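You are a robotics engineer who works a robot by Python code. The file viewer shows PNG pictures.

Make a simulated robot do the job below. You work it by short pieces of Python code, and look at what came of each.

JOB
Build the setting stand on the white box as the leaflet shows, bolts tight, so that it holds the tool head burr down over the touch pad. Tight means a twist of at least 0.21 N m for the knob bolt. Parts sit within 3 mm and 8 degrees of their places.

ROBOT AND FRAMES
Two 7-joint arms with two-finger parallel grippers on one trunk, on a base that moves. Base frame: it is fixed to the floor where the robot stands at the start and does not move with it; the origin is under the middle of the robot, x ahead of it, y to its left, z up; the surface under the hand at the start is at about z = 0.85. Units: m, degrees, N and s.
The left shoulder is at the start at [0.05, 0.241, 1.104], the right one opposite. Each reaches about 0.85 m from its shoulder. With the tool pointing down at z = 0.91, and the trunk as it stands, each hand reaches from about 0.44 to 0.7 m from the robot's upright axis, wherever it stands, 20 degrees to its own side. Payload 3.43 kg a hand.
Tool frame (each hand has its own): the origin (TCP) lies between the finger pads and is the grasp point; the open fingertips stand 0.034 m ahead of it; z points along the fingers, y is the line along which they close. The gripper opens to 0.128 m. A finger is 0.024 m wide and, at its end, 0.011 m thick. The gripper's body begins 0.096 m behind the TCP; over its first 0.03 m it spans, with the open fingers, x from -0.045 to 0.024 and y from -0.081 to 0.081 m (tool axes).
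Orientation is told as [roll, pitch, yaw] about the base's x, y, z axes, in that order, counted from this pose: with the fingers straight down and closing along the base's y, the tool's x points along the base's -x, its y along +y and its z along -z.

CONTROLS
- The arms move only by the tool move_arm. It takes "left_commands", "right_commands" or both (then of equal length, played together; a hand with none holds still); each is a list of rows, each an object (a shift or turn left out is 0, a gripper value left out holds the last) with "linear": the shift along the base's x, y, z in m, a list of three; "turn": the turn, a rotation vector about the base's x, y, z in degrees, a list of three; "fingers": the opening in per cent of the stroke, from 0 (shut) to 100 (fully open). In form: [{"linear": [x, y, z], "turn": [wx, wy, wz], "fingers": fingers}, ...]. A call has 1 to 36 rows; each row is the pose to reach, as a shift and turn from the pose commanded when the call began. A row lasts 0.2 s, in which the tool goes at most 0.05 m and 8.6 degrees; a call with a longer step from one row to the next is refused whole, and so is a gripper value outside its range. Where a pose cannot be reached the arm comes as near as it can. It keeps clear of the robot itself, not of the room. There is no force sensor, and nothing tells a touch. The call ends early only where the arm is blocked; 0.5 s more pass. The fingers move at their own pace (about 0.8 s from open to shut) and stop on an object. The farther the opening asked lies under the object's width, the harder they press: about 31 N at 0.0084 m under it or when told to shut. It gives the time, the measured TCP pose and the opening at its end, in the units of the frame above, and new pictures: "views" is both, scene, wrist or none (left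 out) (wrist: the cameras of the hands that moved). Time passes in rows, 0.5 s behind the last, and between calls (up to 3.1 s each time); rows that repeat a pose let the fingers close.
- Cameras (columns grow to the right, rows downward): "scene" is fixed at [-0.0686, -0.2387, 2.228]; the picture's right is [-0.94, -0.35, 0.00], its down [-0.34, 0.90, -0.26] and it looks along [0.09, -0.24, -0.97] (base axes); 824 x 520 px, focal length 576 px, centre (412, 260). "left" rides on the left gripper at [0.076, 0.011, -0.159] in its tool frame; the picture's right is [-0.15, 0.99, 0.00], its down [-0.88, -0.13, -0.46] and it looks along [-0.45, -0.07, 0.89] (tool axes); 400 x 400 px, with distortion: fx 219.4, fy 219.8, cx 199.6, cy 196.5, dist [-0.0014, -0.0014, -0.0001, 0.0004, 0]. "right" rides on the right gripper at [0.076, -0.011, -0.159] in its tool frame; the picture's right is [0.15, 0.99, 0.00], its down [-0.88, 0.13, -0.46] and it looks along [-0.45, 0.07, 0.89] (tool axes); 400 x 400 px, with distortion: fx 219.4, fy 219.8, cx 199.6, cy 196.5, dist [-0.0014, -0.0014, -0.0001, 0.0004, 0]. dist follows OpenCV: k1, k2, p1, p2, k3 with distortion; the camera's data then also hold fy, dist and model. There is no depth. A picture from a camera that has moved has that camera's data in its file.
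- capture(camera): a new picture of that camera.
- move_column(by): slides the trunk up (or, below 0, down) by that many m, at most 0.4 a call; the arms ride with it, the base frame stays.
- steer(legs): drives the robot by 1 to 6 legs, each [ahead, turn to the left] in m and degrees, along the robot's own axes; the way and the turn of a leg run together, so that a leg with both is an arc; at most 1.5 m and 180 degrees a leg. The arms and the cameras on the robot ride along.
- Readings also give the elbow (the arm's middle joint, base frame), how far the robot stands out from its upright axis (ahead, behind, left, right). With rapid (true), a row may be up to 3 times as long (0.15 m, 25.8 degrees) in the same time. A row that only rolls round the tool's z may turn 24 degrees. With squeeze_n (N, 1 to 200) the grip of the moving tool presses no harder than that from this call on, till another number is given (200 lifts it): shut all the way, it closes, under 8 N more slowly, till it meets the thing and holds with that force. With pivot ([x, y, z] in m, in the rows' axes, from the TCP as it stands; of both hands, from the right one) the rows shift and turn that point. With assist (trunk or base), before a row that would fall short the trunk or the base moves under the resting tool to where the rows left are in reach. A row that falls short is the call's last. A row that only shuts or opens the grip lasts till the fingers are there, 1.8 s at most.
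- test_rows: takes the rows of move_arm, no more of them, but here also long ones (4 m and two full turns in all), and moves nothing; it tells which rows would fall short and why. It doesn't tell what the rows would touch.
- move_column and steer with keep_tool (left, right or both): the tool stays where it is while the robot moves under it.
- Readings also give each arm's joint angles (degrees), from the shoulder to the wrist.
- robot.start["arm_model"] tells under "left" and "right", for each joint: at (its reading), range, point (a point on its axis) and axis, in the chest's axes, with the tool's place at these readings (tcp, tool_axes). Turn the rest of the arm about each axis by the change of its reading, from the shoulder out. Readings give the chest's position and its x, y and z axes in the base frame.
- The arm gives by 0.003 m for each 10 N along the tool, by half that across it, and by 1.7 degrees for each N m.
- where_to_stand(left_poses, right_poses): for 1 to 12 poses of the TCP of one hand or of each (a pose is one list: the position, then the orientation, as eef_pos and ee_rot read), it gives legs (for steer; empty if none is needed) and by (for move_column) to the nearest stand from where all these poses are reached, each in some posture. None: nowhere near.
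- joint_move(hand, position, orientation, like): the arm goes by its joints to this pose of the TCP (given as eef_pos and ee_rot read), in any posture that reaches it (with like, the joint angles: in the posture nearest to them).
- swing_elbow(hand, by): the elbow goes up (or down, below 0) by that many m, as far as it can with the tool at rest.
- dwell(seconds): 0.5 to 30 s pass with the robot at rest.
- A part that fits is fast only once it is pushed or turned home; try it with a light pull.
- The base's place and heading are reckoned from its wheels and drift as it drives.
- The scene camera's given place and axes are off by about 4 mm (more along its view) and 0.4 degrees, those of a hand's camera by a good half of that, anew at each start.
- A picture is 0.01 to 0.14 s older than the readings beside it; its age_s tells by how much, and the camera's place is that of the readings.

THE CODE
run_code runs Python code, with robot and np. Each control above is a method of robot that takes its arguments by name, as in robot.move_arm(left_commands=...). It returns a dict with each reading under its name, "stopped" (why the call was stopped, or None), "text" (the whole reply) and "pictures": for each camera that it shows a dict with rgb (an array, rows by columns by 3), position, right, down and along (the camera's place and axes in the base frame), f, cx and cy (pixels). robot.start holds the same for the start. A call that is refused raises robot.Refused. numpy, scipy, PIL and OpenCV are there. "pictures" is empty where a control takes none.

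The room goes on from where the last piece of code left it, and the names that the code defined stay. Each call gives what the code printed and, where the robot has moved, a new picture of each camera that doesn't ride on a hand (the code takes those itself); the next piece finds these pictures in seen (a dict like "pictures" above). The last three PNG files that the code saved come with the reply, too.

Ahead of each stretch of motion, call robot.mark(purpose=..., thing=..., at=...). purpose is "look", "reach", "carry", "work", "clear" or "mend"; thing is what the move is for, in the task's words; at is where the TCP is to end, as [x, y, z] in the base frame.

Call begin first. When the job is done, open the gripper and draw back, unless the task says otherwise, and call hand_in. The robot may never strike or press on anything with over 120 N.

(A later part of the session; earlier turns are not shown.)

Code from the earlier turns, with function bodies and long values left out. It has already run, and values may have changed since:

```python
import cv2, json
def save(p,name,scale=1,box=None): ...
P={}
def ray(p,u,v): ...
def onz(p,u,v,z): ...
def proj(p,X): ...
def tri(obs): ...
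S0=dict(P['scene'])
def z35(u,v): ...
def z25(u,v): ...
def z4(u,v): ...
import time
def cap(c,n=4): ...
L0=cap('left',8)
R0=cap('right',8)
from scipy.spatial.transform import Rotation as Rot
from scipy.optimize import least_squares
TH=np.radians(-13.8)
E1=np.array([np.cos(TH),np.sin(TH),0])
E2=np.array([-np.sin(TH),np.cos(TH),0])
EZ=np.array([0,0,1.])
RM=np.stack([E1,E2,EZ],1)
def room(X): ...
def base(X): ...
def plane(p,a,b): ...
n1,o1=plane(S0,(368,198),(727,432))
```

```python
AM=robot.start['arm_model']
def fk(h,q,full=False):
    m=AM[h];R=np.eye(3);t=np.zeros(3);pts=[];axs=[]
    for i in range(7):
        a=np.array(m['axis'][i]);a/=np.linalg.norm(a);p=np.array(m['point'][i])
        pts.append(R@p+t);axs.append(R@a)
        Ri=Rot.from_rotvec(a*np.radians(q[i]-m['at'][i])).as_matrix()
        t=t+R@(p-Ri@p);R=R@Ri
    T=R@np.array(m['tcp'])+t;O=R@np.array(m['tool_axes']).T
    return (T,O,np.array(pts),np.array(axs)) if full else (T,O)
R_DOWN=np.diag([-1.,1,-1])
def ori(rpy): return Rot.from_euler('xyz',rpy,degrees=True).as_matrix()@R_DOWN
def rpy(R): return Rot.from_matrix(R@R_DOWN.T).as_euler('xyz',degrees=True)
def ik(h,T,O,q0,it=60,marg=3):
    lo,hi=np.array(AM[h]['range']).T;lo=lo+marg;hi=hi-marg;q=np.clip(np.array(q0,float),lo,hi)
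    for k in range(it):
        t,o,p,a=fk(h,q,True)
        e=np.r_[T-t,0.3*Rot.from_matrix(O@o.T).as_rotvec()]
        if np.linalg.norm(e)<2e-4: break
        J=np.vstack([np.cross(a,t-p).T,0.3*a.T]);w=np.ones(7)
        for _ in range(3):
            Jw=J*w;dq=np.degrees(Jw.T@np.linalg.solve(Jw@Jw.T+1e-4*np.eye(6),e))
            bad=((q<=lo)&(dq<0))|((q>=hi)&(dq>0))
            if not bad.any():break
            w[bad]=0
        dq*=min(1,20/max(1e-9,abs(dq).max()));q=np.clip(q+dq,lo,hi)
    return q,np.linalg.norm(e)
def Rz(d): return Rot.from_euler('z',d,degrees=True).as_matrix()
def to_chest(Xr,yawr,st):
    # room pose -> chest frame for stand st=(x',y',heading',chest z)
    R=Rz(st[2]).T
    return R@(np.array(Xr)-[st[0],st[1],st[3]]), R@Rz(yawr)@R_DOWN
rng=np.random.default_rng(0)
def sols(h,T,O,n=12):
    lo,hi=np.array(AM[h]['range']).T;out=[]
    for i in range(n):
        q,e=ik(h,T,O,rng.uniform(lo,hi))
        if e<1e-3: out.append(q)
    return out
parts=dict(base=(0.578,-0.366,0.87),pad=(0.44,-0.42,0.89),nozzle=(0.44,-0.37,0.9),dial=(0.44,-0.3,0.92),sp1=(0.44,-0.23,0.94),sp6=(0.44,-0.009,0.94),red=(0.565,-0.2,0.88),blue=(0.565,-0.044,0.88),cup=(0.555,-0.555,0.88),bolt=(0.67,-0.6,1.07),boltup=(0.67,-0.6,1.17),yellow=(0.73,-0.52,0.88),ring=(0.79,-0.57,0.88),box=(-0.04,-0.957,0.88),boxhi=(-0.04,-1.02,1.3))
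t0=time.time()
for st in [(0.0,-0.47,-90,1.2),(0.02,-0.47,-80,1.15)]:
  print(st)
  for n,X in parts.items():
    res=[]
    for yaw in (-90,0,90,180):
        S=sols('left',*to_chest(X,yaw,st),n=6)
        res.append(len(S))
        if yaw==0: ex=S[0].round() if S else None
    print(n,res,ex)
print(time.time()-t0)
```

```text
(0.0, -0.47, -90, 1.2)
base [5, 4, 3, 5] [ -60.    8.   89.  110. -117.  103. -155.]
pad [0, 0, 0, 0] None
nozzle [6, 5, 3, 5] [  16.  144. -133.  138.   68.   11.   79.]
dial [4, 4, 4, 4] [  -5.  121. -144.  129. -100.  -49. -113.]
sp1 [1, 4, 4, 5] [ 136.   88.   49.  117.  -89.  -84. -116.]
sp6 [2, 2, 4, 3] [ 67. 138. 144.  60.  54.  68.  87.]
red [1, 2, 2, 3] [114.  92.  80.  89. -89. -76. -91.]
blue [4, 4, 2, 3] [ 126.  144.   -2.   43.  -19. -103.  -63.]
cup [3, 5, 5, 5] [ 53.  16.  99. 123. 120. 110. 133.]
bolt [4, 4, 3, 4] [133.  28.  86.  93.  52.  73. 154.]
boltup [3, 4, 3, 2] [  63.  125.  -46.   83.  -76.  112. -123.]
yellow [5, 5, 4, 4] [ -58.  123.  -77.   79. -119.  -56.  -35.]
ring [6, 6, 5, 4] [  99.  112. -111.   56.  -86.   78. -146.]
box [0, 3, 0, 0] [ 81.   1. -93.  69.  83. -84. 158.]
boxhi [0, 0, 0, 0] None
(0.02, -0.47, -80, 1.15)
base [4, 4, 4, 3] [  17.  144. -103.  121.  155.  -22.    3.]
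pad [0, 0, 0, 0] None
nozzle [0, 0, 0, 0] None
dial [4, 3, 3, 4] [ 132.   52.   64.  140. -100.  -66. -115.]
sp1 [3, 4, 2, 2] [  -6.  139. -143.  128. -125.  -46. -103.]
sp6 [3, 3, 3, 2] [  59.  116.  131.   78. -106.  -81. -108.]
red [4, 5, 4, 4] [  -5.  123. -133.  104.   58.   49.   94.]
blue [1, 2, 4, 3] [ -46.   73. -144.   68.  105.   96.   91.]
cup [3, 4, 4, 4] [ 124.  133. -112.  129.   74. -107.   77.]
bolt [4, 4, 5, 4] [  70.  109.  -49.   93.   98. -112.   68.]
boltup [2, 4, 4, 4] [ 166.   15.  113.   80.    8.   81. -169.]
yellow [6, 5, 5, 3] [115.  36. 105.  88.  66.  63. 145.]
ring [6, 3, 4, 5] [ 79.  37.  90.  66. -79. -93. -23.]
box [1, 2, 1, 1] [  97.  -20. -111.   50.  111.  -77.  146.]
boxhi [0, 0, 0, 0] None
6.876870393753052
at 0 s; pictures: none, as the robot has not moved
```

```python
def feas(h,Xr,yaw,st,n=5,marg=5):
    T,O=to_chest(Xr,yaw,st);lo,hi=np.array(AM[h]['range']).T
    for i in range(n):
        q0=np.array([[90,40,-80,80,0,80,0],[90,40,-80,80,-80,80,-100],[90,40,-80,80,80,-80,100],[90,90,-80,80,-80,80,100],[20,90,-30,80,-60,80,0],[120,10,-90,60,-60,100,-100]][i],float)
        q,e=ik(h,T,O,q0,marg=marg,it=40)
        if e<1e-3: return q
    return None
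tests=dict(parts);tests.pop('box');tests.pop('boxhi')
tests.update(sp3=(0.44,-0.14,0.94),b0=(-0.04,-0.957,0.87),bfar=(-0.04,-1.03,0.94),bright=(-0.105,-0.92,0.94),hfar=(-0.04,-1.03,1.3),hright=(-0.105,-0.92,1.3))
t0=time.time()
for st in [(0.0,-0.5,-100,1.2),(0.0,-0.5,-110,1.2),(-0.04,-0.5,-100,1.2),(0.03,-0.5,-115,1.2),(0.0,-0.5,-120,1.2)]:
  print(st,{n:''.join('x' if feas('left',X,yaw,st) is not None else '.' for yaw in (-90,0,90,180)) for n,X in tests.items()})
print(time.time()-t0)
print(robot.where_to_stand(left_poses=[list(base(X))+[0,0,-104] for X in [(-0.04,-0.957,0.87),(-0.04,-1.03,1.3),(-0.105,-0.92,1.3)]]))
print(robot.where_to_stand(left_poses=[list(base(X))+[0,0,-104] for X in [(-0.04,-0.957,0.87),(-0.04,-1.03,1.3),(-0.105,-0.92,1.3)]]+[list(base(parts[k]))+[0,0,-14] for k in ['base','pad','sp1','bolt','ring','red']]))
```

```text
(0.0, -0.5, -100, 1.2) {'base': '....', 'pad': 'xxxx', 'nozzle': 'xxxx', 'dial': 'xxxx', 'sp1': 'xxxx', 'sp6': '....', 'red': '....', 'blue': '....', 'cup': 'xxxx', 'bolt': 'xxxx', 'boltup': '.x..', 'yellow': 'xxxx', 'ring': 'xxxx', 'sp3': 'xxxx', 'b0': 'xxxx', 'bfar': 'xxxx', 'bright': 'xxxx', 'hfar': '....', 'hright': 'xxxx'}
(0.0, -0.5, -110, 1.2) {'base': '....', 'pad': 'xxxx', 'nozzle': 'xxxx', 'dial': 'xxxx', 'sp1': '.xxx', 'sp6': '....', 'red': 'x...', 'blue': '....', 'cup': 'xxxx', 'bolt': '.xxx', 'boltup': 'xx..', 'yellow': 'xxxx', 'ring': 'xxxx', 'sp3': '....', 'b0': 'xxxx', 'bfar': 'xxxx', 'bright': 'xxxx', 'hfar': 'xxxx', 'hright': 'xxxx'}
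(-0.04, -0.5, -100, 1.2) {'base': 'x...', 'pad': 'xxxx', 'nozzle': 'xxxx', 'dial': 'xxxx', 'sp1': 'x.xx', 'sp6': '....', 'red': 'x...', 'blue': '....', 'cup': 'xxxx', 'bolt': 'xxxx', 'boltup': 'xxxx', 'yellow': 'xxxx', 'ring': 'xxxx', 'sp3': 'xx.x', 'b0': 'xxxx', 'bfar': 'xxxx', 'bright': 'xxxx', 'hfar': 'xxxx', 'hright': 'xxxx'}
(0.03, -0.5, -115, 1.2) {'base': '....', 'pad': '....', 'nozzle': 'xx.x', 'dial': '.x.x', 'sp1': '.x.x', 'sp6': '....', 'red': '..xx', 'blue': '....', 'cup': 'x...', 'bolt': '..xx', 'boltup': 'x...', 'yellow': 'x...', 'ring': 'xxxx', 'sp3': '....', 'b0': 'xxxx', 'bfar': 'xxxx', 'bright': 'xxxx', 'hfar': 'xxxx', 'hright': 'xxxx'}
(0.0, -0.5, -120, 1.2) {'base': 'x...', 'pad': '.xxx', 'nozzle': '.x.x', 'dial': 'xxxx', 'sp1': '.x..', 'sp6': '....', 'red': '....', 'blue': '....', 'cup': 'x...', 'bolt': 'x...', 'boltup': '....', 'yellow': 'x...', 'ring': '....', 'sp3': '....', 'b0': 'xxxx', 'bfar': 'xxxx', 'bright': 'xxxx', 'hfar': 'xxxx', 'hright': 'xxxx'}
9.500647068023682
{'stopped': None, 'text': 'legs: None\nby: None', 'legs': None, 'by': None, 'pictures': {}}
{'stopped': None, 'text': 'legs: None\nby: None', 'legs': None, 'by': None, 'pictures': {}}
at 0 s; pictures: scene
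```

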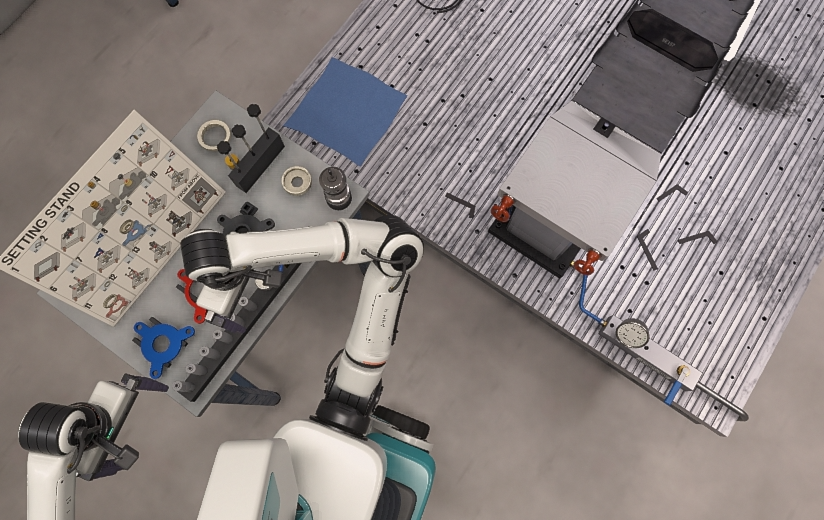

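```python
ST=dict(robot.start)
def upd(r):
    ST.update({k:v for k,v in r.items() if k not in('pictures',)}); return r
def pose(h): return np.array(ST[h+'_eef_pos'],float),ori(ST[h+'_ee_rot'])
def show(hs=('left',)):
    print('stopped',ST.get('stopped'),'t',ST['time_s'],'robot',ST['robot x, y, heading'],'chest z',ST['chest position'][2])
    for h in hs:
        p,R=pose(h);print(h,'room',room(p),'rpy(room)',rpy(RM.T@R).round(1),'w',ST[h+'_width'],'q',ST[h+'_joint angles'],'elbow',room(ST[h+'_elbow']).round(3))
robot.mark(purpose='reach',thing='leaflet and base part on the side table',at=list(base((0.36,-0.38,1.3))))
r=upd(robot.move_column(by=0.11))
r=upd(robot.steer(legs=[[0,-55],[0.15,0]]))
print(r['text']);show(('left','right'))
S1=cap('scene',6);L1=cap('left');R1=cap('right')
save(L1,'l.png',2.5);save(R1,'r.png',2.5)
```

```text
time_s: 6.0
left_eef_pos: [0.2696, -0.4465, 1.3062]
left_ee_rot: [0.0, 0.0, -53.3]
left_width: 0.128
left_joint angles: [127.4, -3.1, -76.0, 62.1, -59.4, 115.1, -103.1]
left_elbow: [0.4296, -0.2279, 1.4045]
right_eef_pos: [-0.0105, -0.5483, 1.3098]
right_ee_rot: [0.1, 0.1, -53.2]
right_width: 0.1279
right_joint angles: [1.5, 126.4, 40.4, 101.1, -40.8, 114.6, -144.2]
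right_elbow: [-0.2622, -0.4565, 1.4082]
trunk travel left (down, up): [-0.385, 0.016]
robot x, y, heading: [0.0857, -0.1173, -53.1]
stands out: [0.415, 0.28, 0.294, 0.557]
chest position: [0.0898, -0.1199, 1.2135]
chest axes: [[0.5985, -0.8012, -0.0007], [0.8012, 0.5985, 0.0], [0.0004, -0.0006, 1.0]]
stopped None t 6.0 robot [0.0857, -0.1173, -53.1] chest z 1.2135
left room [ 0.3683 -0.3693  1.3062] rpy(room) [  0.    0.  -39.5] w 0.128 q [127.4, -3.1, -76.0, 62.1, -59.4, 115.1, -103.1] elbow [ 0.472 -0.119  1.404]
right room [ 0.1206 -0.535   1.3098] rpy(room) [  0.1   0.1 -39.4] w 0.1279 q [1.5, 126.4, 40.4, 101.1, -40.8, 114.6, -144.2] elbow [-0.146 -0.506  1.408]
at 6 s; pictures: scene, l.png, r.png
```

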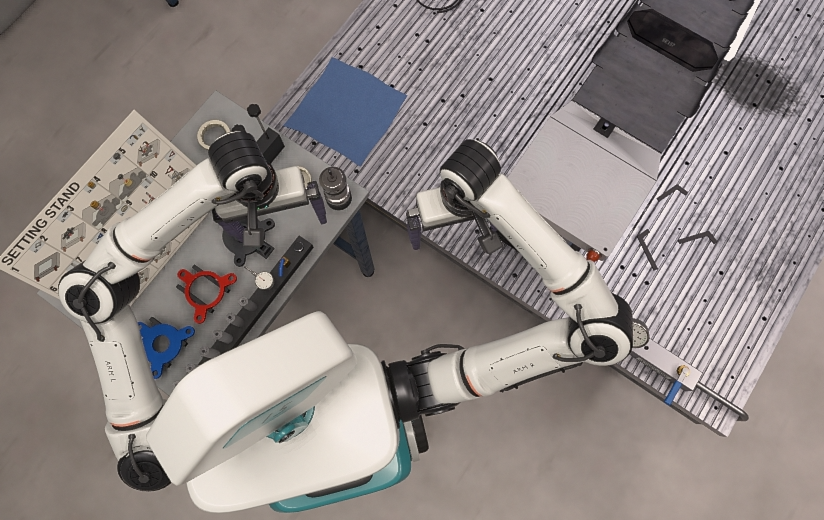

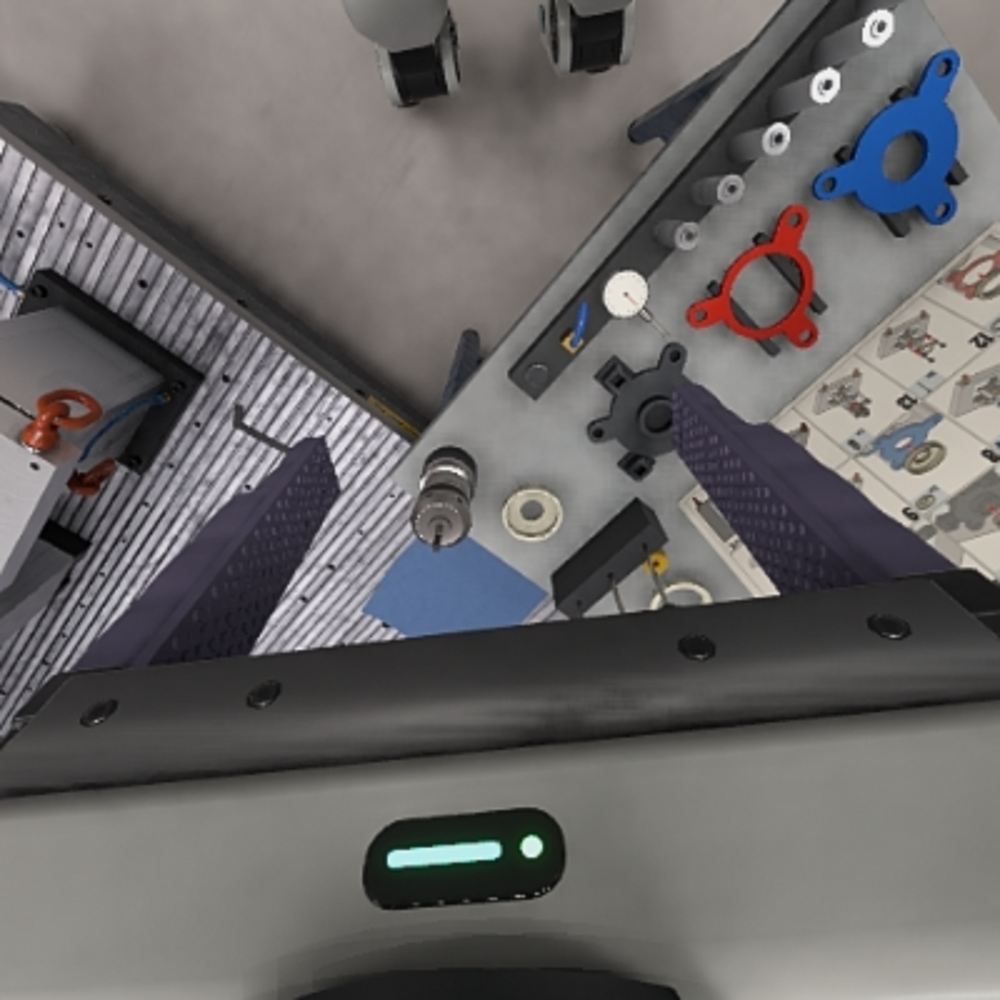

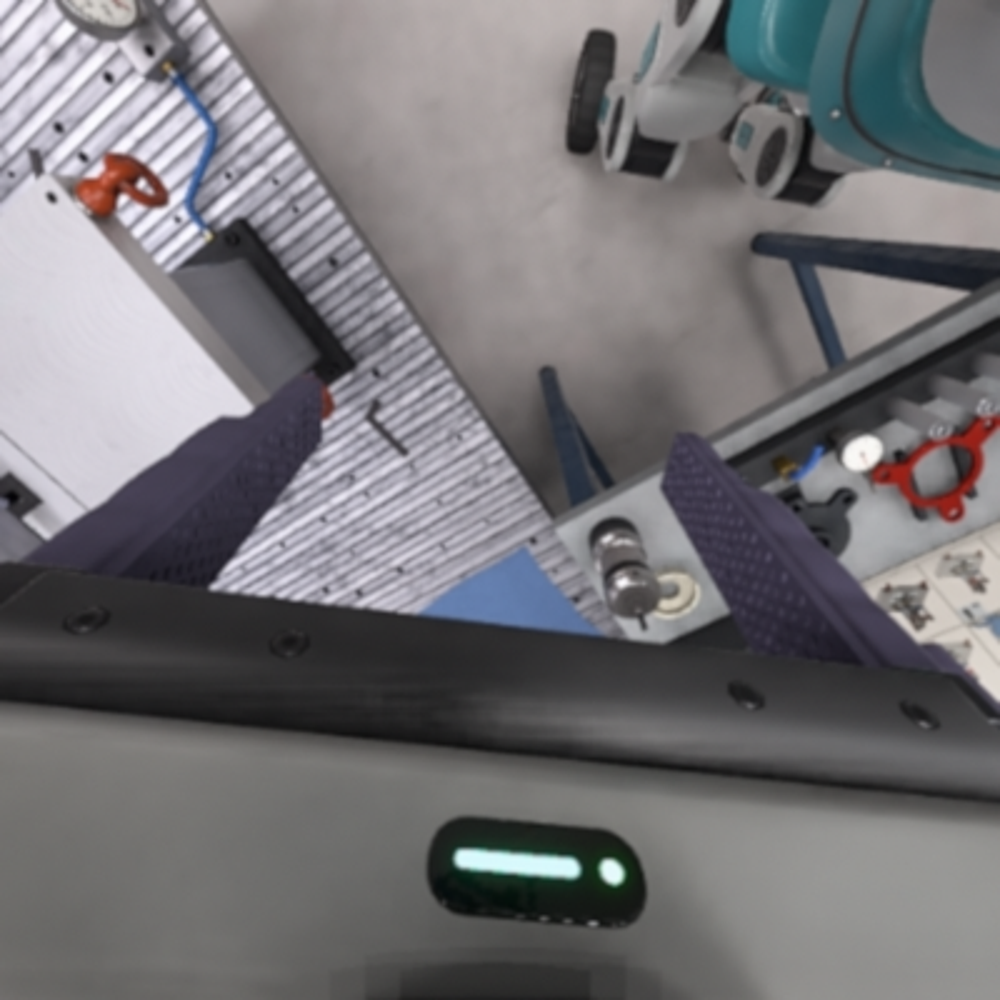

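```python
def T(*obs):
    X,e=tri(obs);return room(X).round(4),np.round(np.array(e)*1000,1)
print('box hole L',T((S0,*z4(314,512)),(L1,*z25(35,466))))
print('box hole R',T((S0,*z4(702,758)),(R1,*z25(52,197))))
print('blue',T((S0,*z35(563,922)),(L1,*z25(903,157))))
print('cup',T((S0,*z35(1038,352)),(L1,*z25(532,513))))
print('burr tip',T((S0,185+1152/8,90+640/8),(L1,*z25(436,549)),(R1,*z25(643,626))))
print('yellow',T((S0,185+370/8,90+562/8),(L1,*z25(657,563))))
print('pad',T((R0,*z25(292,333)),(L1,*z25(536,376))))
print('dial',T((L0,143/6,100+297/6),(L1,*z25(627,294)),(R0,*z25(415,403))))
for a,b in zip([(307,340),(450,352),(597,364),(745,378),(888,392),(1032,402)][1:],[(686,236),(731,189),(776,138),(825,85),(878,26)]):
    print('sp',T((L0,a[0]/6,100+a[1]/6),(L1,*z25(*b))))
for a,b in zip([(307,340),(450,352),(597,364),(745,378),(888,392)],[(686,236),(731,189),(776,138),(825,85),(878,26)]):
    print('sp alt',T((L0,a[0]/6,100+a[1]/6),(L1,*z25(*b))))
# leaflet plane: near edge + perpendicular far corner
A=onz(S0,225.5,191,0.852);B=onz(S0,114,325.5,0.852);e=(B-A)/np.linalg.norm(B-A)
o,d=ray(S0,134.5,109.5);t=((A-o)@e)/(d@e);C=o+t*d
print(room(A),room(B),room(C),np.linalg.norm(B-A),np.linalg.norm(C-A))
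save(L1,'l.png',6,(160,80,400,250))
```

```text
box hole L (array([ 0.1034, -0.8224,  0.9242]), array([8.4, 8.4]))
box hole R (array([-0.1727, -0.8354,  0.8933]), array([8.7, 8.7]))
blue (array([ 0.5438, -0.0529,  0.9231]), array([0.3, 0.3]))
cup (array([ 0.6223, -0.5839,  0.7289]), array([8.4, 8.4]))
burr tip (array([ 0.4559, -0.5686,  1.0266]), array([15. ,  9.7,  5.9]))
yellow (array([ 0.7293, -0.4873,  0.8785]), array([15., 15.]))
pad (array([ 0.4412, -0.4067,  0.8956]), array([10.5, 10.5]))
dial (array([ 0.4396, -0.2916,  0.9429]), array([ 3. , 10.9,  8.7]))
sp (array([ 0.4567, -0.2131,  0.9141]), array([0.5, 0.5]))
sp (array([ 0.4564, -0.1628,  0.9143]), array([0.8, 0.8]))
sp (array([ 0.4559, -0.1128,  0.912 ]), array([0.6, 0.6]))
sp (array([ 0.4559, -0.0634,  0.9109]), array([1.4, 1.4]))
sp (array([ 0.4547, -0.0129,  0.9099]), array([1.9, 1.9]))
sp alt (array([ 0.4391, -0.2238,  0.9711]), array([3.5, 3.5]))
sp alt (array([ 0.4379, -0.1797,  0.9744]), array([3.8, 3.8]))
sp alt (array([ 0.4366, -0.1362,  0.9746]), array([3., 3.]))
sp alt (array([ 0.4365, -0.0926,  0.9737]), array([2.4, 2.4]))
sp alt (array([ 0.4352, -0.0494,  0.9756]), array([1.5, 1.5]))
[ 0.6942 -0.4306  0.852 ] [ 0.6952 -0.0111  0.852 ] [ 0.8433 -0.431   1.1104] 0.4195605890244828 0.2983790739936131
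at 6 s; pictures: l.png
```

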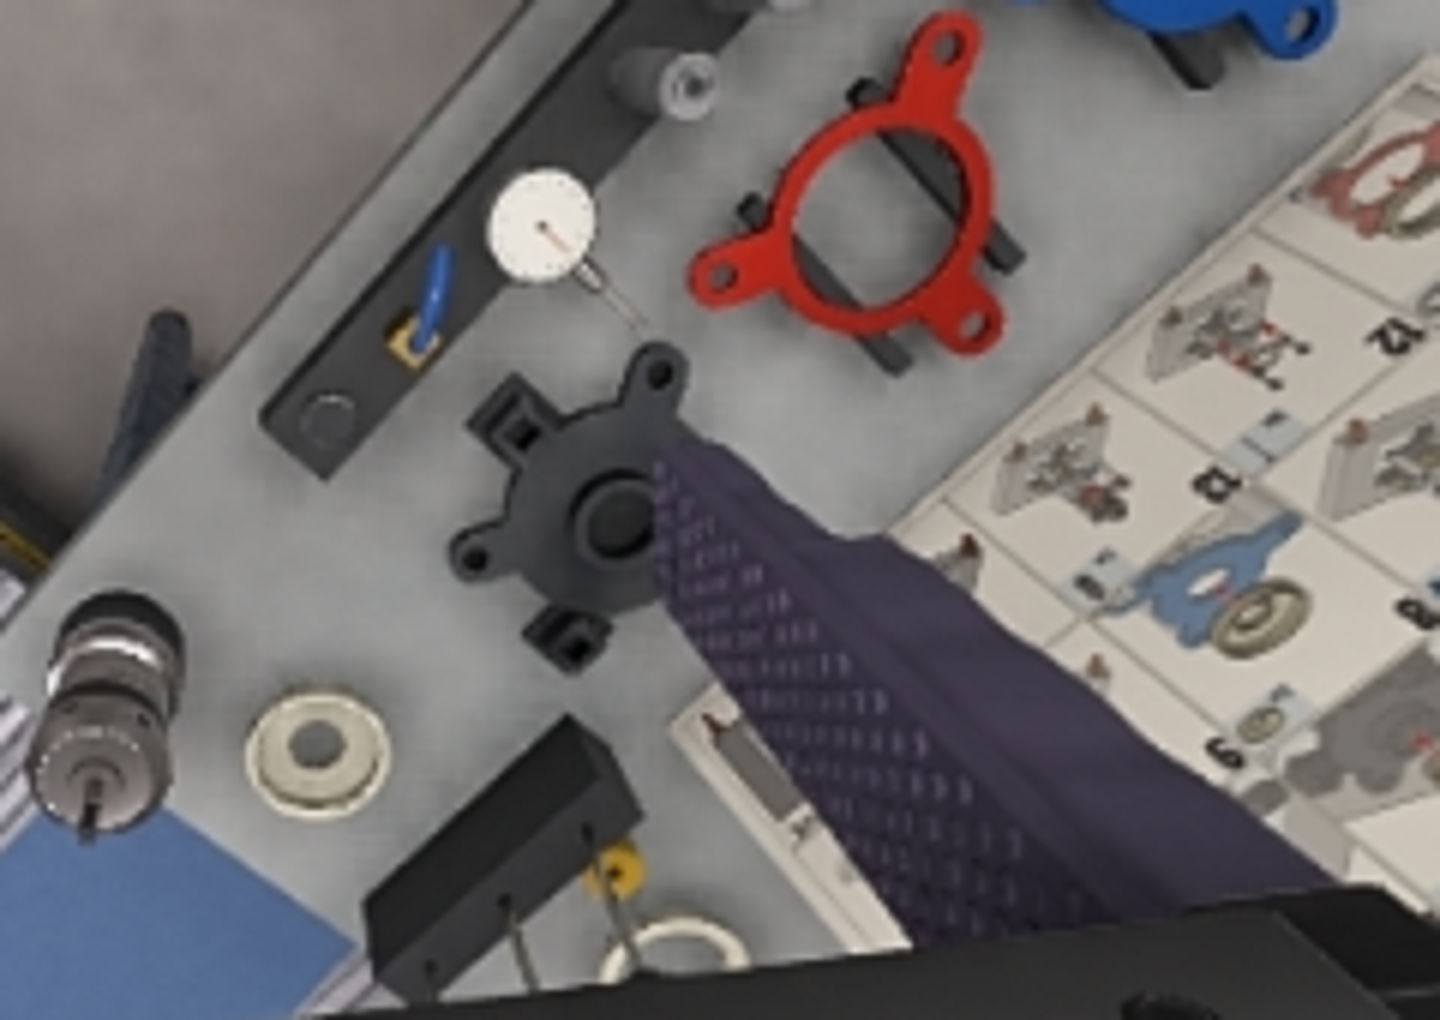

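```python
def z6(u,v): return (u/6,100+v/6)
def z5(u,v): return (u/5,60+v/5)
def z8(u,v): return (185+u/8,90+v/8)
def z6b(u,v): return (160+u/6,80+v/6)
# pixel convention: continuous coords with pixel centre at +0.5 (as read off enlarged crops)
PICS={'S':dict(p=S0,cam='scene',stand=None),'L0':dict(p=L0,cam='left',stand=0),'R0':dict(p=R0,cam='right',stand=0),'L1':dict(p=L1,cam='left',stand=1),'R1':dict(p=R1,cam='right',stand=1)}
OBS={
'blueA':{'S':z35(659,880),'R0':z5(1153,764),'L1':z25(828,185)},
'blueB':{'S':z35(544,1026),'L0':z6(1105,545),'R0':z5(1349,830),'L1':z25(945,68)},
'blueC':{'S':z35(486,864),'L0':z6(960,742),'R0':z5(1166,935),'L1':z25(941,210)},
'redA':{'L0':z6(418,487),'R0':z5(866,659),'L1':z6b(718,275)},
'redB':{'S':z35(697,832),'R0':z5(1083,739),'L1':z6b(947,47)},
'redC':{'R0':z5(905,852),'L1':z6b(975,324)},
'baseA':{'S':z8(671,1067),'L0':z6(27,476),'L1':z6b(474,557)},
'baseB':{'L0':z6(323,502),'R0':z5(771,649),'L1':z6b(659,372)},
'baseC':{'S':z8(295,1034),'L0':z6(234,706),'R0':z5(606,770)},
'dial':{'L0':z6(143,298),'R0':z5(830,508),'L1':z6b(542,227),'R1':z25(862,452)},
'pad':{'R0':z5(584,372),'L1':z6b(326,418)},
'cup':{'S':z8(892,722),'R0':z5(241,488),'L1':z6b(317,754)},
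'burr':{'S':z8(1152,640),'L1':z6b(87,838),'R1':z25(643,626)},
'yellow':{'S':z8(370,562),'L1':z6b(615,873)},
'boxL':{'S':z4(314,512),'L1':z25(35,466)},
'boxR':{'S':z4(702,758),'R1':z25(52,197)},
'leafA':{'S':z8(322,813),'L0':z6(131,765),'R0':z5(489,791),'L1':z6b(668,727)},
'cloth':{'S':(361.5,166),'R1':z25(525,548)},
'sp1':{'L0':z6(304,340),'R0':z5(981,585),'L1':z25(686,236)},
'sp2':{'S':z35(810,830),'L0':z6(448,353),'R0':z5(1086,627),'L1':z25(731,189)},
'sp3':{'S':z35(760,890),'L0':z6(596,366),'R0':z5(1188,666),'L1':z25(776,138)},
'sp4':{'S':z35(713,950),'L0':z6(743,379),'R0':z5(1283,702),'L1':z25(825,85)},
'sp5':{'S':z35(667,1010),'L0':z6(887,393),'L1':z25(878,26)},
'sp6':{'S':z35(621,1070),'L0':z6(1032,404)},
'tabcorner':{'S':z35(1290,385),'R0':z5(92,30),'R1':z25(553,523)},
}
OBS['sp2'].pop('S')
def camR(p):
    M=np.stack([p['right'],p['down'],p['along']],1);U,_,Vt=np.linalg.svd(M);return U@Vt
def corrected(p,mount,drift,noise=None):
    # returns picture dict in ROOM coordinates. mount: 6 (camera frame t, rotvec), drift: dx,dy,dtheta about room origin
    R=RM.T@camR(p);t=room(p['position'])
    m=np.array(mount)+(0 if noise is None else noise)
    t=t+R@m[:3];R=R@Rot.from_rotvec(m[3:]).as_matrix()
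    D=Rot.from_rotvec([0,0,drift[2]]).as_matrix();t=D@t+[drift[0],drift[1],0];R=D@R
    q=dict(p);q.update(position=t,right=R[:,0],down=R[:,1],along=R[:,2]);return q
def ba0():
    names=list(OBS);X0=[room(tri([(PICS[k]['p'],*uv) for k,uv in OBS[n].items()])[0]) for n in names]
    def un(x): return dict(scene=x[:6],left=x[6:12],right=x[12:18]),{None:np.zeros(3),0:np.zeros(3),1:x[18:21]},x[21:].reshape(-1,3)
    def f(x):
        M,D,X=un(x);C={k:corrected(v['p'],M[v['cam']],D[v['stand']]) for k,v in PICS.items()};r=[]
        for n,Xi in zip(names,X):
            for k,uv in OBS[n].items(): r+=list((proj(C[k],Xi)[0]-uv)/0.5)
        r+=list(M['scene']/[.003,.003,.005,.005,.005,.005])+list(M['left']/[.002,.002,.002,.003,.003,.003])+list(M['right']/[.002,.002,.002,.003,.003,.003])
        return np.array(r)
    s=least_squares(f,np.r_[np.zeros(21),np.ravel(X0)],loss='soft_l1',x_scale=0.01);M,D,X=un(s.x)
    return M,D,dict(zip(names,X)),s
MOUNT,DR,LM,s=ba0()
print(MOUNT,DR[1],np.degrees(DR[1][2]),np.sqrt(np.mean(s.fun**2)),abs(s.fun).max())
for n,X in LM.items(): print(n,X)
```

```text
{'scene': array([-0.0003, -0.001 ,  0.001 , -0.0014, -0.0001, -0.0021]), 'left': array([ 0.0001, -0.0006, -0.0014, -0.0003,  0.0001,  0.0005]), 'right': array([-0.    ,  0.0003,  0.0011, -0.0021,  0.0001,  0.0015])} [-0.0005  0.0003 -0.0314] -1.7964446535440255 0.5472208802483253 3.8703258051806415
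blueA [ 0.5302 -0.1021  0.8713]
blueB [0.53   0.0156 0.8706]
blueC [ 0.6338 -0.0427  0.8672]
redA [ 0.5287 -0.2589  0.8719]
redB [ 0.5289 -0.1418  0.8747]
redC [ 0.6273 -0.2013  0.8778]
baseA [ 0.5434 -0.4217  0.8628]
baseB [ 0.5439 -0.3037  0.8639]
baseC [ 0.6474 -0.364   0.8629]
dial [ 0.4386 -0.2976  0.9361]
pad [ 0.4344 -0.4106  0.9   ]
cup [ 0.552  -0.5492  0.8764]
burr [ 0.4465 -0.5789  1.0226]
yellow [ 0.7179 -0.4969  0.8838]
boxL [ 0.0951 -0.7998  0.9588]
boxR [-0.168  -0.799   0.9579]
leafA [ 0.6907 -0.4248  0.8555]
cloth [ 0.5176 -0.7476  0.6435]
sp1 [ 0.4385 -0.2332  0.9587]
sp2 [ 0.4384 -0.1879  0.9615]
sp3 [ 0.4382 -0.1429  0.9613]
sp4 [ 0.4388 -0.0979  0.9598]
sp5 [ 0.4383 -0.053   0.9609]
sp6 [ 0.4393 -0.008   0.9567]
tabcorner [ 0.3938 -0.6393  0.8442]
at 6 s; pictures: none, as the robot has not moved
```

```python
from scipy.interpolate import CubicHermiteSpline
from scipy.spatial.transform import Slerp
DRIFT=DR[1].copy(); STAND=1
def Dm(): return Rot.from_rotvec([0,0,DRIFT[2]]).as_matrix()
def w2b(X,R=None):
    Xb=RM@Dm().T@(np.array(X,float)-[DRIFT[0],DRIFT[1],0])
    return Xb if R is None else (Xb,RM@Dm().T@R)
def b2w(X,R=None):
    Xw=Dm()@room(X)+[DRIFT[0],DRIFT[1],0]
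    return Xw if R is None else (Xw,Dm()@RM.T@R)
def wpose(h='left'): return b2w(*pose(h))
def O(yaw,pitch=0,roll=0):
    # tool orientation in world: yaw about z; pitch>0 tilts the fingers forward (away from the camera side)
    return Rz(yaw)@Rot.from_euler('y',-pitch,degrees=True).as_matrix()@Rot.from_euler('x',roll,degrees=True).as_matrix()@R_DOWN
CMD={}   # commanded pose in the reckoned base frame
def sync(h): CMD[h]=pose(h)
def show(hs=('left',)):
    print('stopped',ST.get('stopped'),'t',ST['time_s'],'robot',ST['robot x, y, heading'],'chest z',ST['chest position'][2])
    for h in hs:
        p,R=wpose(h);print(h,'w',p,'rpy',rpy(R).round(1),'open',ST[h+'_width'],'q',ST[h+'_joint angles'],'elbow',b2w(ST[h+'_elbow']).round(3),'cmd-meas mm',((b2w(CMD[h][0])-p)*1000).round(1) if h in CMD else '')
def plan(h,wps,v=0.045,w=8.0,blend=0.04,ease=True,n=None):
    # wps: list of (pos_world,R_world or None,fingers or None); corners are rounded
    p0,R0=CMD[h];Ps=[p0];Rs=[R0];F=[None]
    for wp in wps:
        X=w2b(wp[0]);R=Rs[-1] if len(wp)<2 or wp[1] is None else w2b(wp[0],wp[1])[1]
        Ps.append(X);Rs.append(R);F.append(wp[2] if len(wp)>2 else None)
    Ps=np.array(Ps);RR=Rot.from_matrix(np.array(Rs))
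    L=np.linalg.norm(np.diff(Ps,axis=0),axis=1);A=np.degrees((RR[1:]*RR[:-1].inv()).magnitude())
    c=np.maximum(np.maximum(L/v,A/w),1e-6);s=np.r_[0,np.cumsum(c)]
    sl=Slerp(s,RR)
    def pos(u):
        for i in range(1,len(s)-1):
            b=min(blend/max(L[i-1],1e-9),0.5)*c[i-1];a=min(blend/max(L[i],1e-9),0.5)*c[i]
            if blend>0 and s[i]-b<u<s[i]+a:
                t=(u-s[i]+b)/(a+b);P0=Ps[i]+(Ps[i-1]-Ps[i])*b/c[i-1];P2=Ps[i]+(Ps[i+1]-Ps[i])*a/c[i]
                return (1-t)**2*P0+2*t*(1-t)*Ps[i]+t*t*P2
        return np.array([np.interp(u,s,Ps[:,k]) for k in range(3)])
    N=n or max(1,int(np.ceil(s[-1]+(1.1 if ease and s[-1]>1.5 else 0))))
    while True:
        st=np.ones(N)
        if ease and N>2: st[0]=0.55;st[-1]=0.35
        us=np.cumsum(st)/st.sum()*s[-1];us[-1]=s[-1]
        PP=np.array([p0]+[pos(u) for u in us]);QQ=sl(np.r_[0,us])
        if np.linalg.norm(np.diff(PP,axis=0),axis=1).max()<0.0497 and np.degrees((QQ[1:]*QQ[:-1].inv()).magnitude()).max()<8.55: break
        N+=1
    out=[]
    for k,u in enumerate(us):
        seg=min(len(c),int(np.searchsorted(s,u-1e-9)));f=None
        for j in range(1,max(seg,1)+1):
            if F[j] is not None:f=F[j]
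        out.append((PP[k+1],QQ[k+1].as_matrix(),f))
    return out
def rows(h,path):
    p0,R0=CMD[h];rr=[]
    for p,R,f in path:
        d={'linear':[float(x) for x in p-p0],'turn':[float(x) for x in np.degrees(Rot.from_matrix(R@R0.T).as_rotvec())]}
        if f is not None:d['fingers']=float(f)
        rr.append(d)
    return rr
def test(h,path):
    if len(path)>36: path=path[::-2][::-1]
    print(robot.test_rows(**{h+'_commands':rows(h,path)})['text'])
def run(h,path,**kw):
    while path:
        ch,path=path[:36],path[36:]
        r=upd(robot.move_arm(**{h+'_commands':rows(h,ch)},**kw));CMD[h]=(ch[-1][0],ch[-1][1])
        if r['stopped']: print('STOPPED',r['text']);sync(h);return False
    return True
def mark(purpose,thing,X): robot.mark(purpose=purpose,thing=thing,at=[float(x) for x in w2b(X)])
def snap(name,c='left',n=4):
    p=cap(c,n);PICS[name]=dict(p=p,cam=c,stand=STAND,tcp=pose(c) if c!='scene' else None,width=ST.get(c+'_width'));return p
def W(name): 
    v=PICS[name];return corrected(v['p'],MOUNT[v['cam']],DR[v['stand']])
sync('left');sync('right')
path=plan('left',[((0.728,-0.15,1.053),O(0,55))])
test('left',path);print(len(path))
```

```text
every row is in reach
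13
at 6 s; pictures: scene
```

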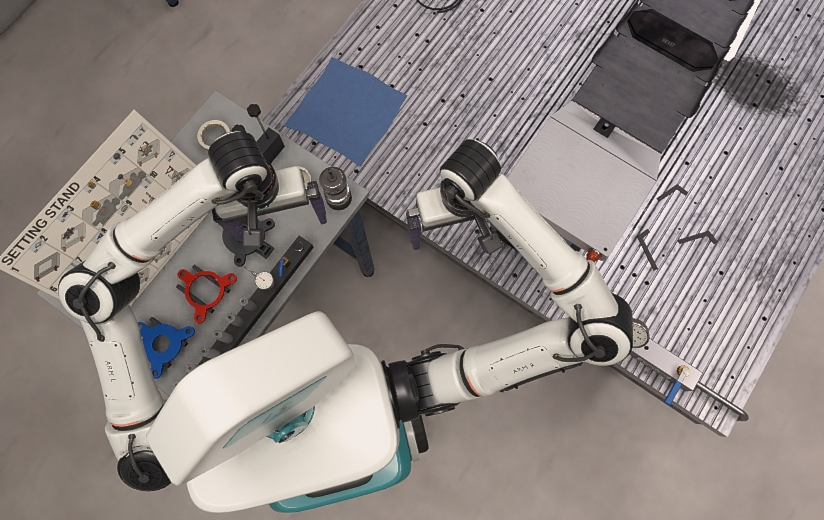

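```python
mark('look','leaflet',(0.728,-0.15,1.053))
run('left',path);show()
p=snap('K1',n=8)
LA=np.array([0.6935,-0.429,0.853]);LS=np.array([0.5,0,0.866]);LY=np.array([0,1.,0])
def rect(name,y0=0.42,y1=0.0,s0=0.297,s1=0,res=0.0003):
    q=W(name);ys=np.arange(y0,y1,-res);ss=np.arange(s0,s1,-res)
    X=LA+ys[None,:,None]*LY+ss[:,None,None]*LS
    uv=proj(q,X.reshape(-1,3)).reshape(len(ss),len(ys),2).astype(np.float32)-0.5
    return cv2.remap(q['rgb'],uv[...,0],uv[...,1],cv2.INTER_LANCZOS4)
save(rect('K1'),'leaf.png');save(p,'l.png',2)
```

```text
stopped None t 9.0 robot [0.086, -0.1178, -53.1] chest z 1.2132
left w [ 0.7276 -0.1503  1.0498] rpy [ -0.2 -54.8   0.1] open 0.128 q [118.7, 55.8, -128.5, 128.0, -137.1, 91.5, -63.2] elbow [0.596 0.127 1.293] cmd-meas mm [0.4 0.3 3.2]
at 9 s; pictures: scene, leaf.png, l.png
```

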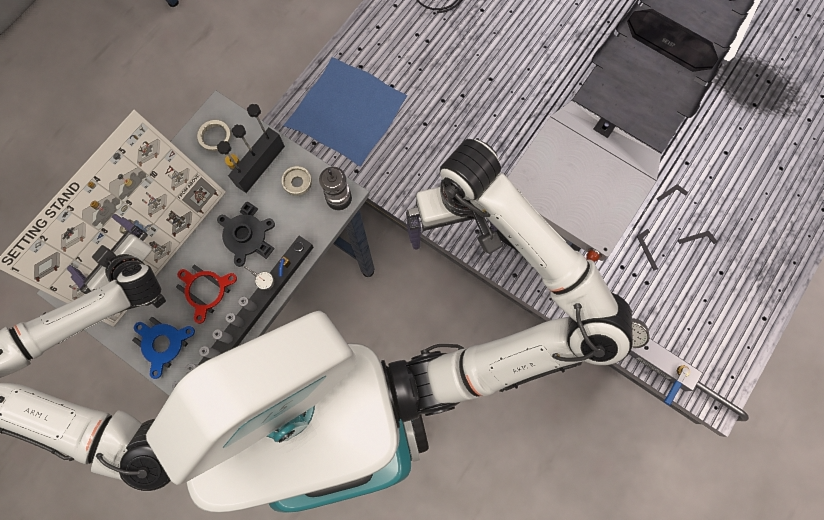

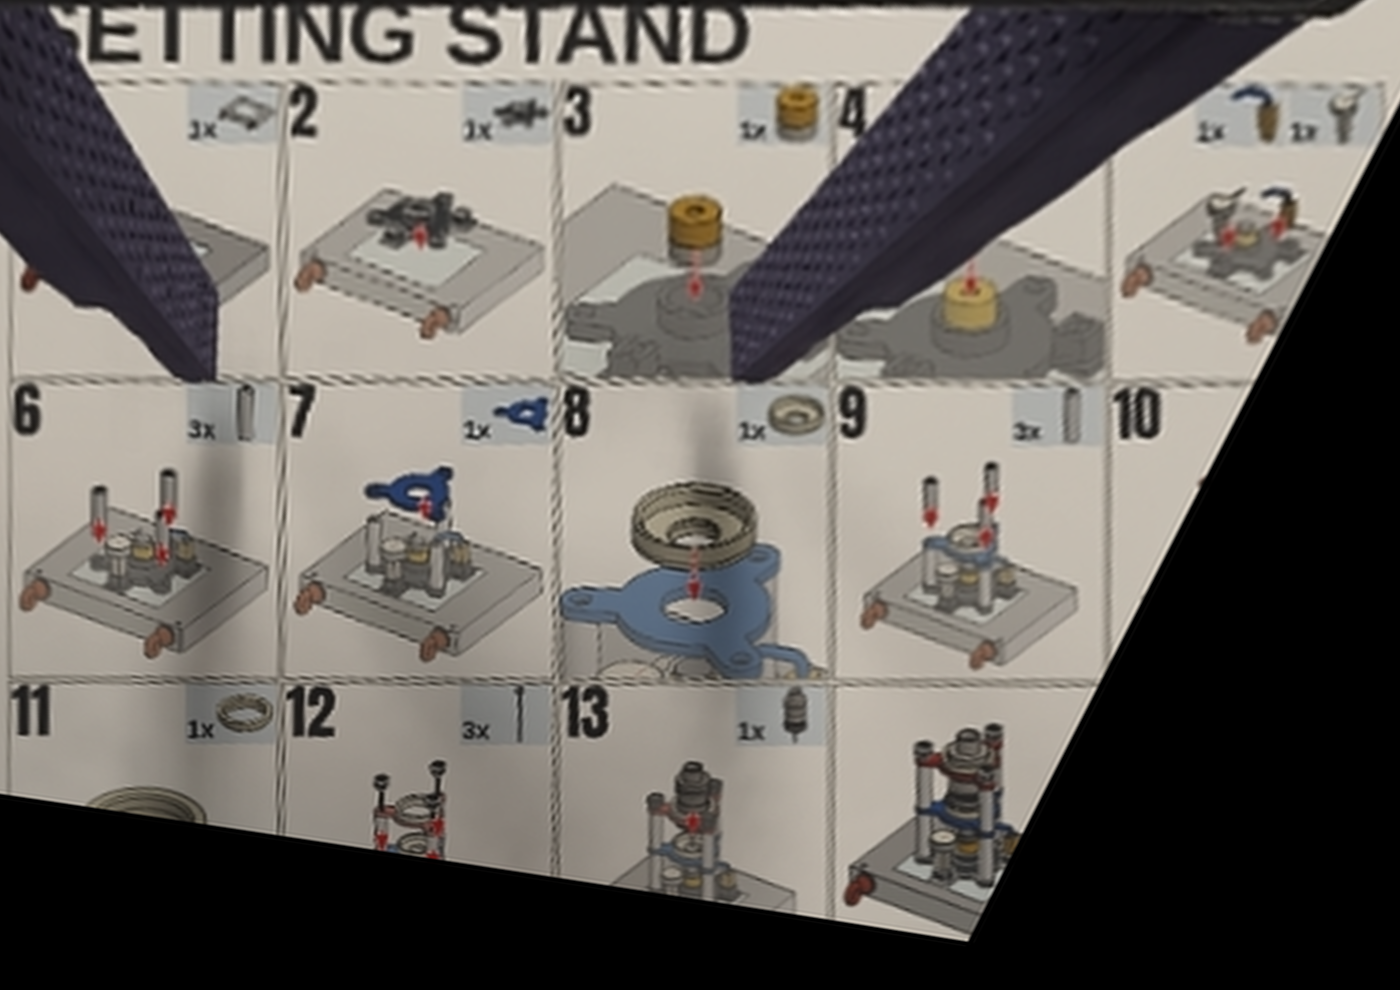

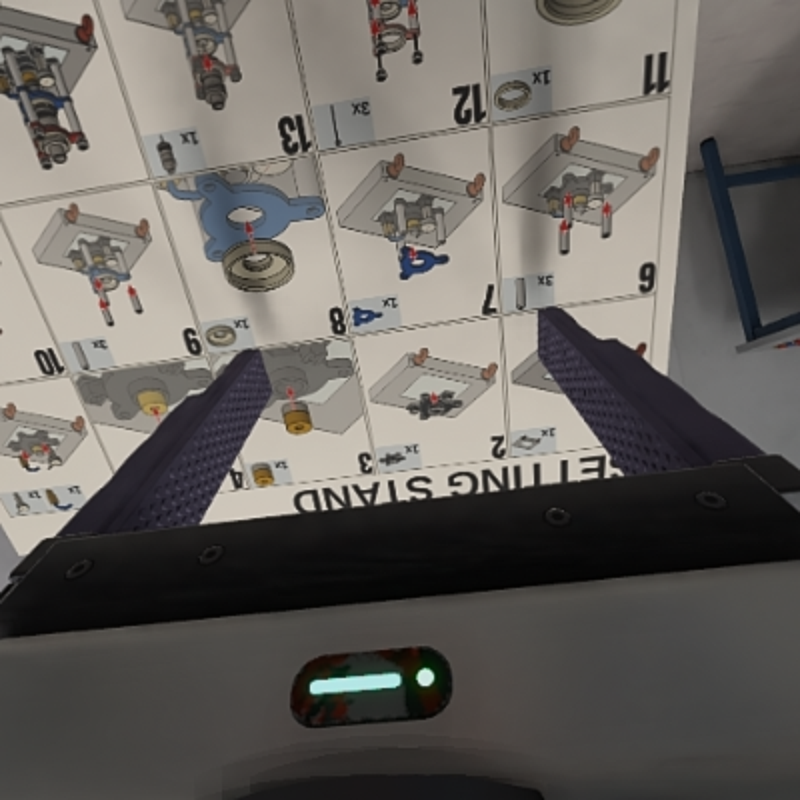

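```python
S2=cap('scene',8)
for a,b in zip([(435,650),(549,515),(665,383)],[(587,833),(505,903),(430,968)]):
    print(tri([(W('S'),*z8(*a)),(W('L1'),*z6b(*b))]))
mark('look','leaflet',(0.724,-0.335,1.046))
run('left',plan('left',[((0.724,-0.335,1.046),O(0,55))]));show()
p=snap('K2',n=8)
save(rect('K2',y0=0.26,res=0.0002,s0=0.28,s1=0.03),'leaf.png')
```

```text
(array([ 0.6628, -0.4782,  0.9219]), [0.0006471139005489019, 0.0006471139005488824])
(array([ 0.6626, -0.5335,  0.9211]), [0.0004772169371811141, 0.0004772169371811581])
(array([ 0.6637, -0.5895,  0.9175]), [0.0014202430884438055, 0.0014202430884440189])
stopped None t 10.7 robot [0.086, -0.1178, -53.1] chest z 1.2132
left w [ 0.7218 -0.3347  1.0466] rpy [ -0.1 -55.    0. ] open 0.128 q [106.6, 22.4, -117.9, 93.9, -127.0, 89.9, -63.2] elbow [ 0.588 -0.059  1.287] cmd-meas mm [ 2.2 -0.3 -0.6]
at 11 s; pictures: scene, leaf.png
```

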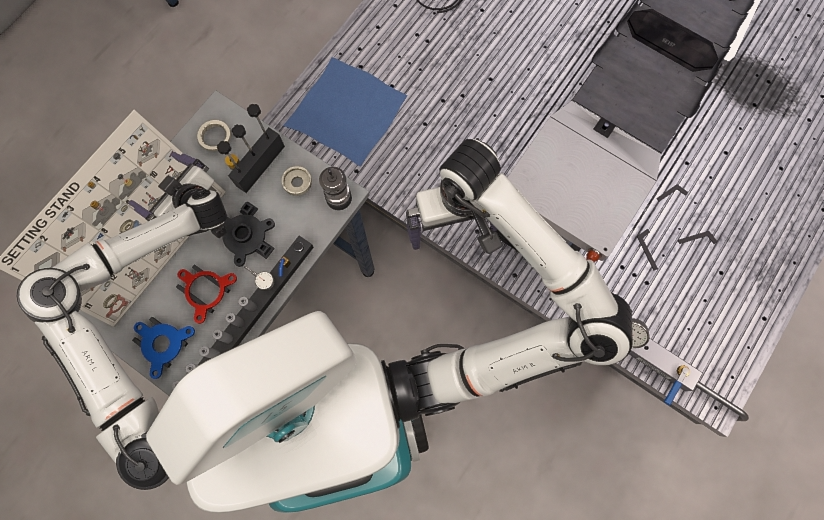

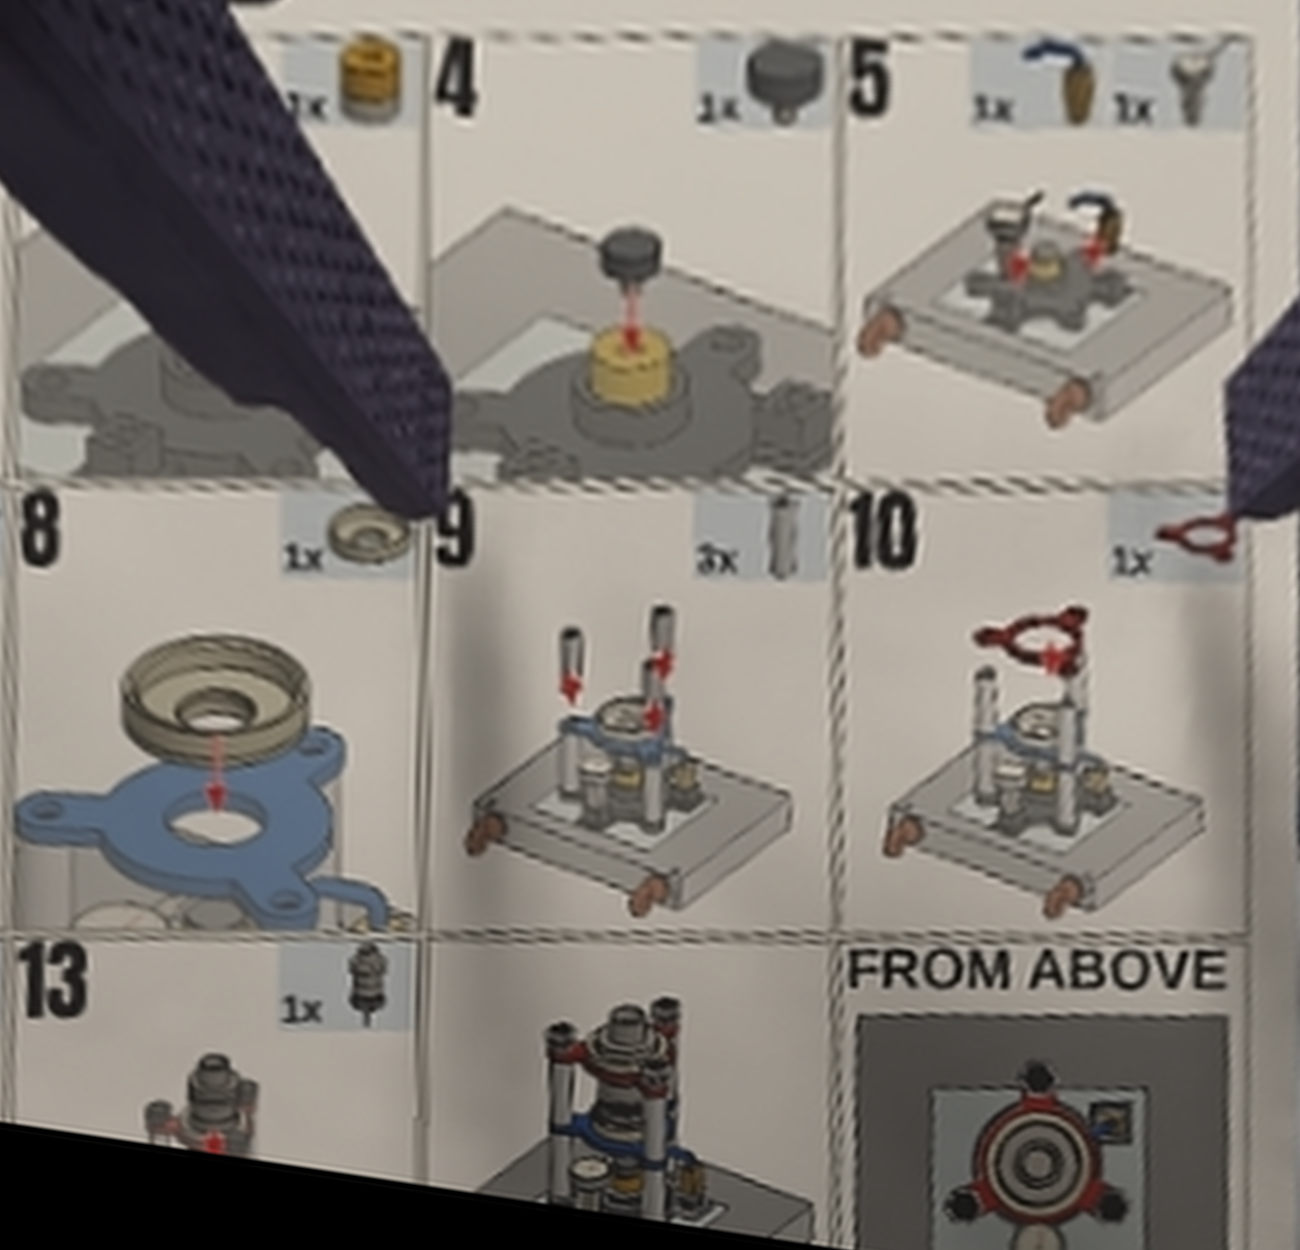

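```python
mark('reach','base of the stand',(0.578,-0.364,0.90))
run('left',plan('left',[((0.685,-0.338,0.972),O(0,39))]));show()
p=snap('K3',n=8)
save(rect('K3',y0=0.26,res=0.00018,s0=0.12,s1=0.0),'leaf.png')
save(rect('K3',y0=0.10,res=0.0001,s0=0.10,s1=0.0),'leaf2.png')
```

```text
stopped None t 11.9 robot [0.086, -0.1178, -53.1] chest z 1.2132
left w [ 0.6827 -0.3395  0.9711] rpy [ -0.2 -39.2   0.2] open 0.128 q [99.7, 23.1, -113.9, 91.7, -118.5, 84.3, -64.7] elbow [ 0.593 -0.06   1.253] cmd-meas mm [2.3 1.5 0.9]
at 12 s; pictures: scene, leaf.png, leaf2.png
```

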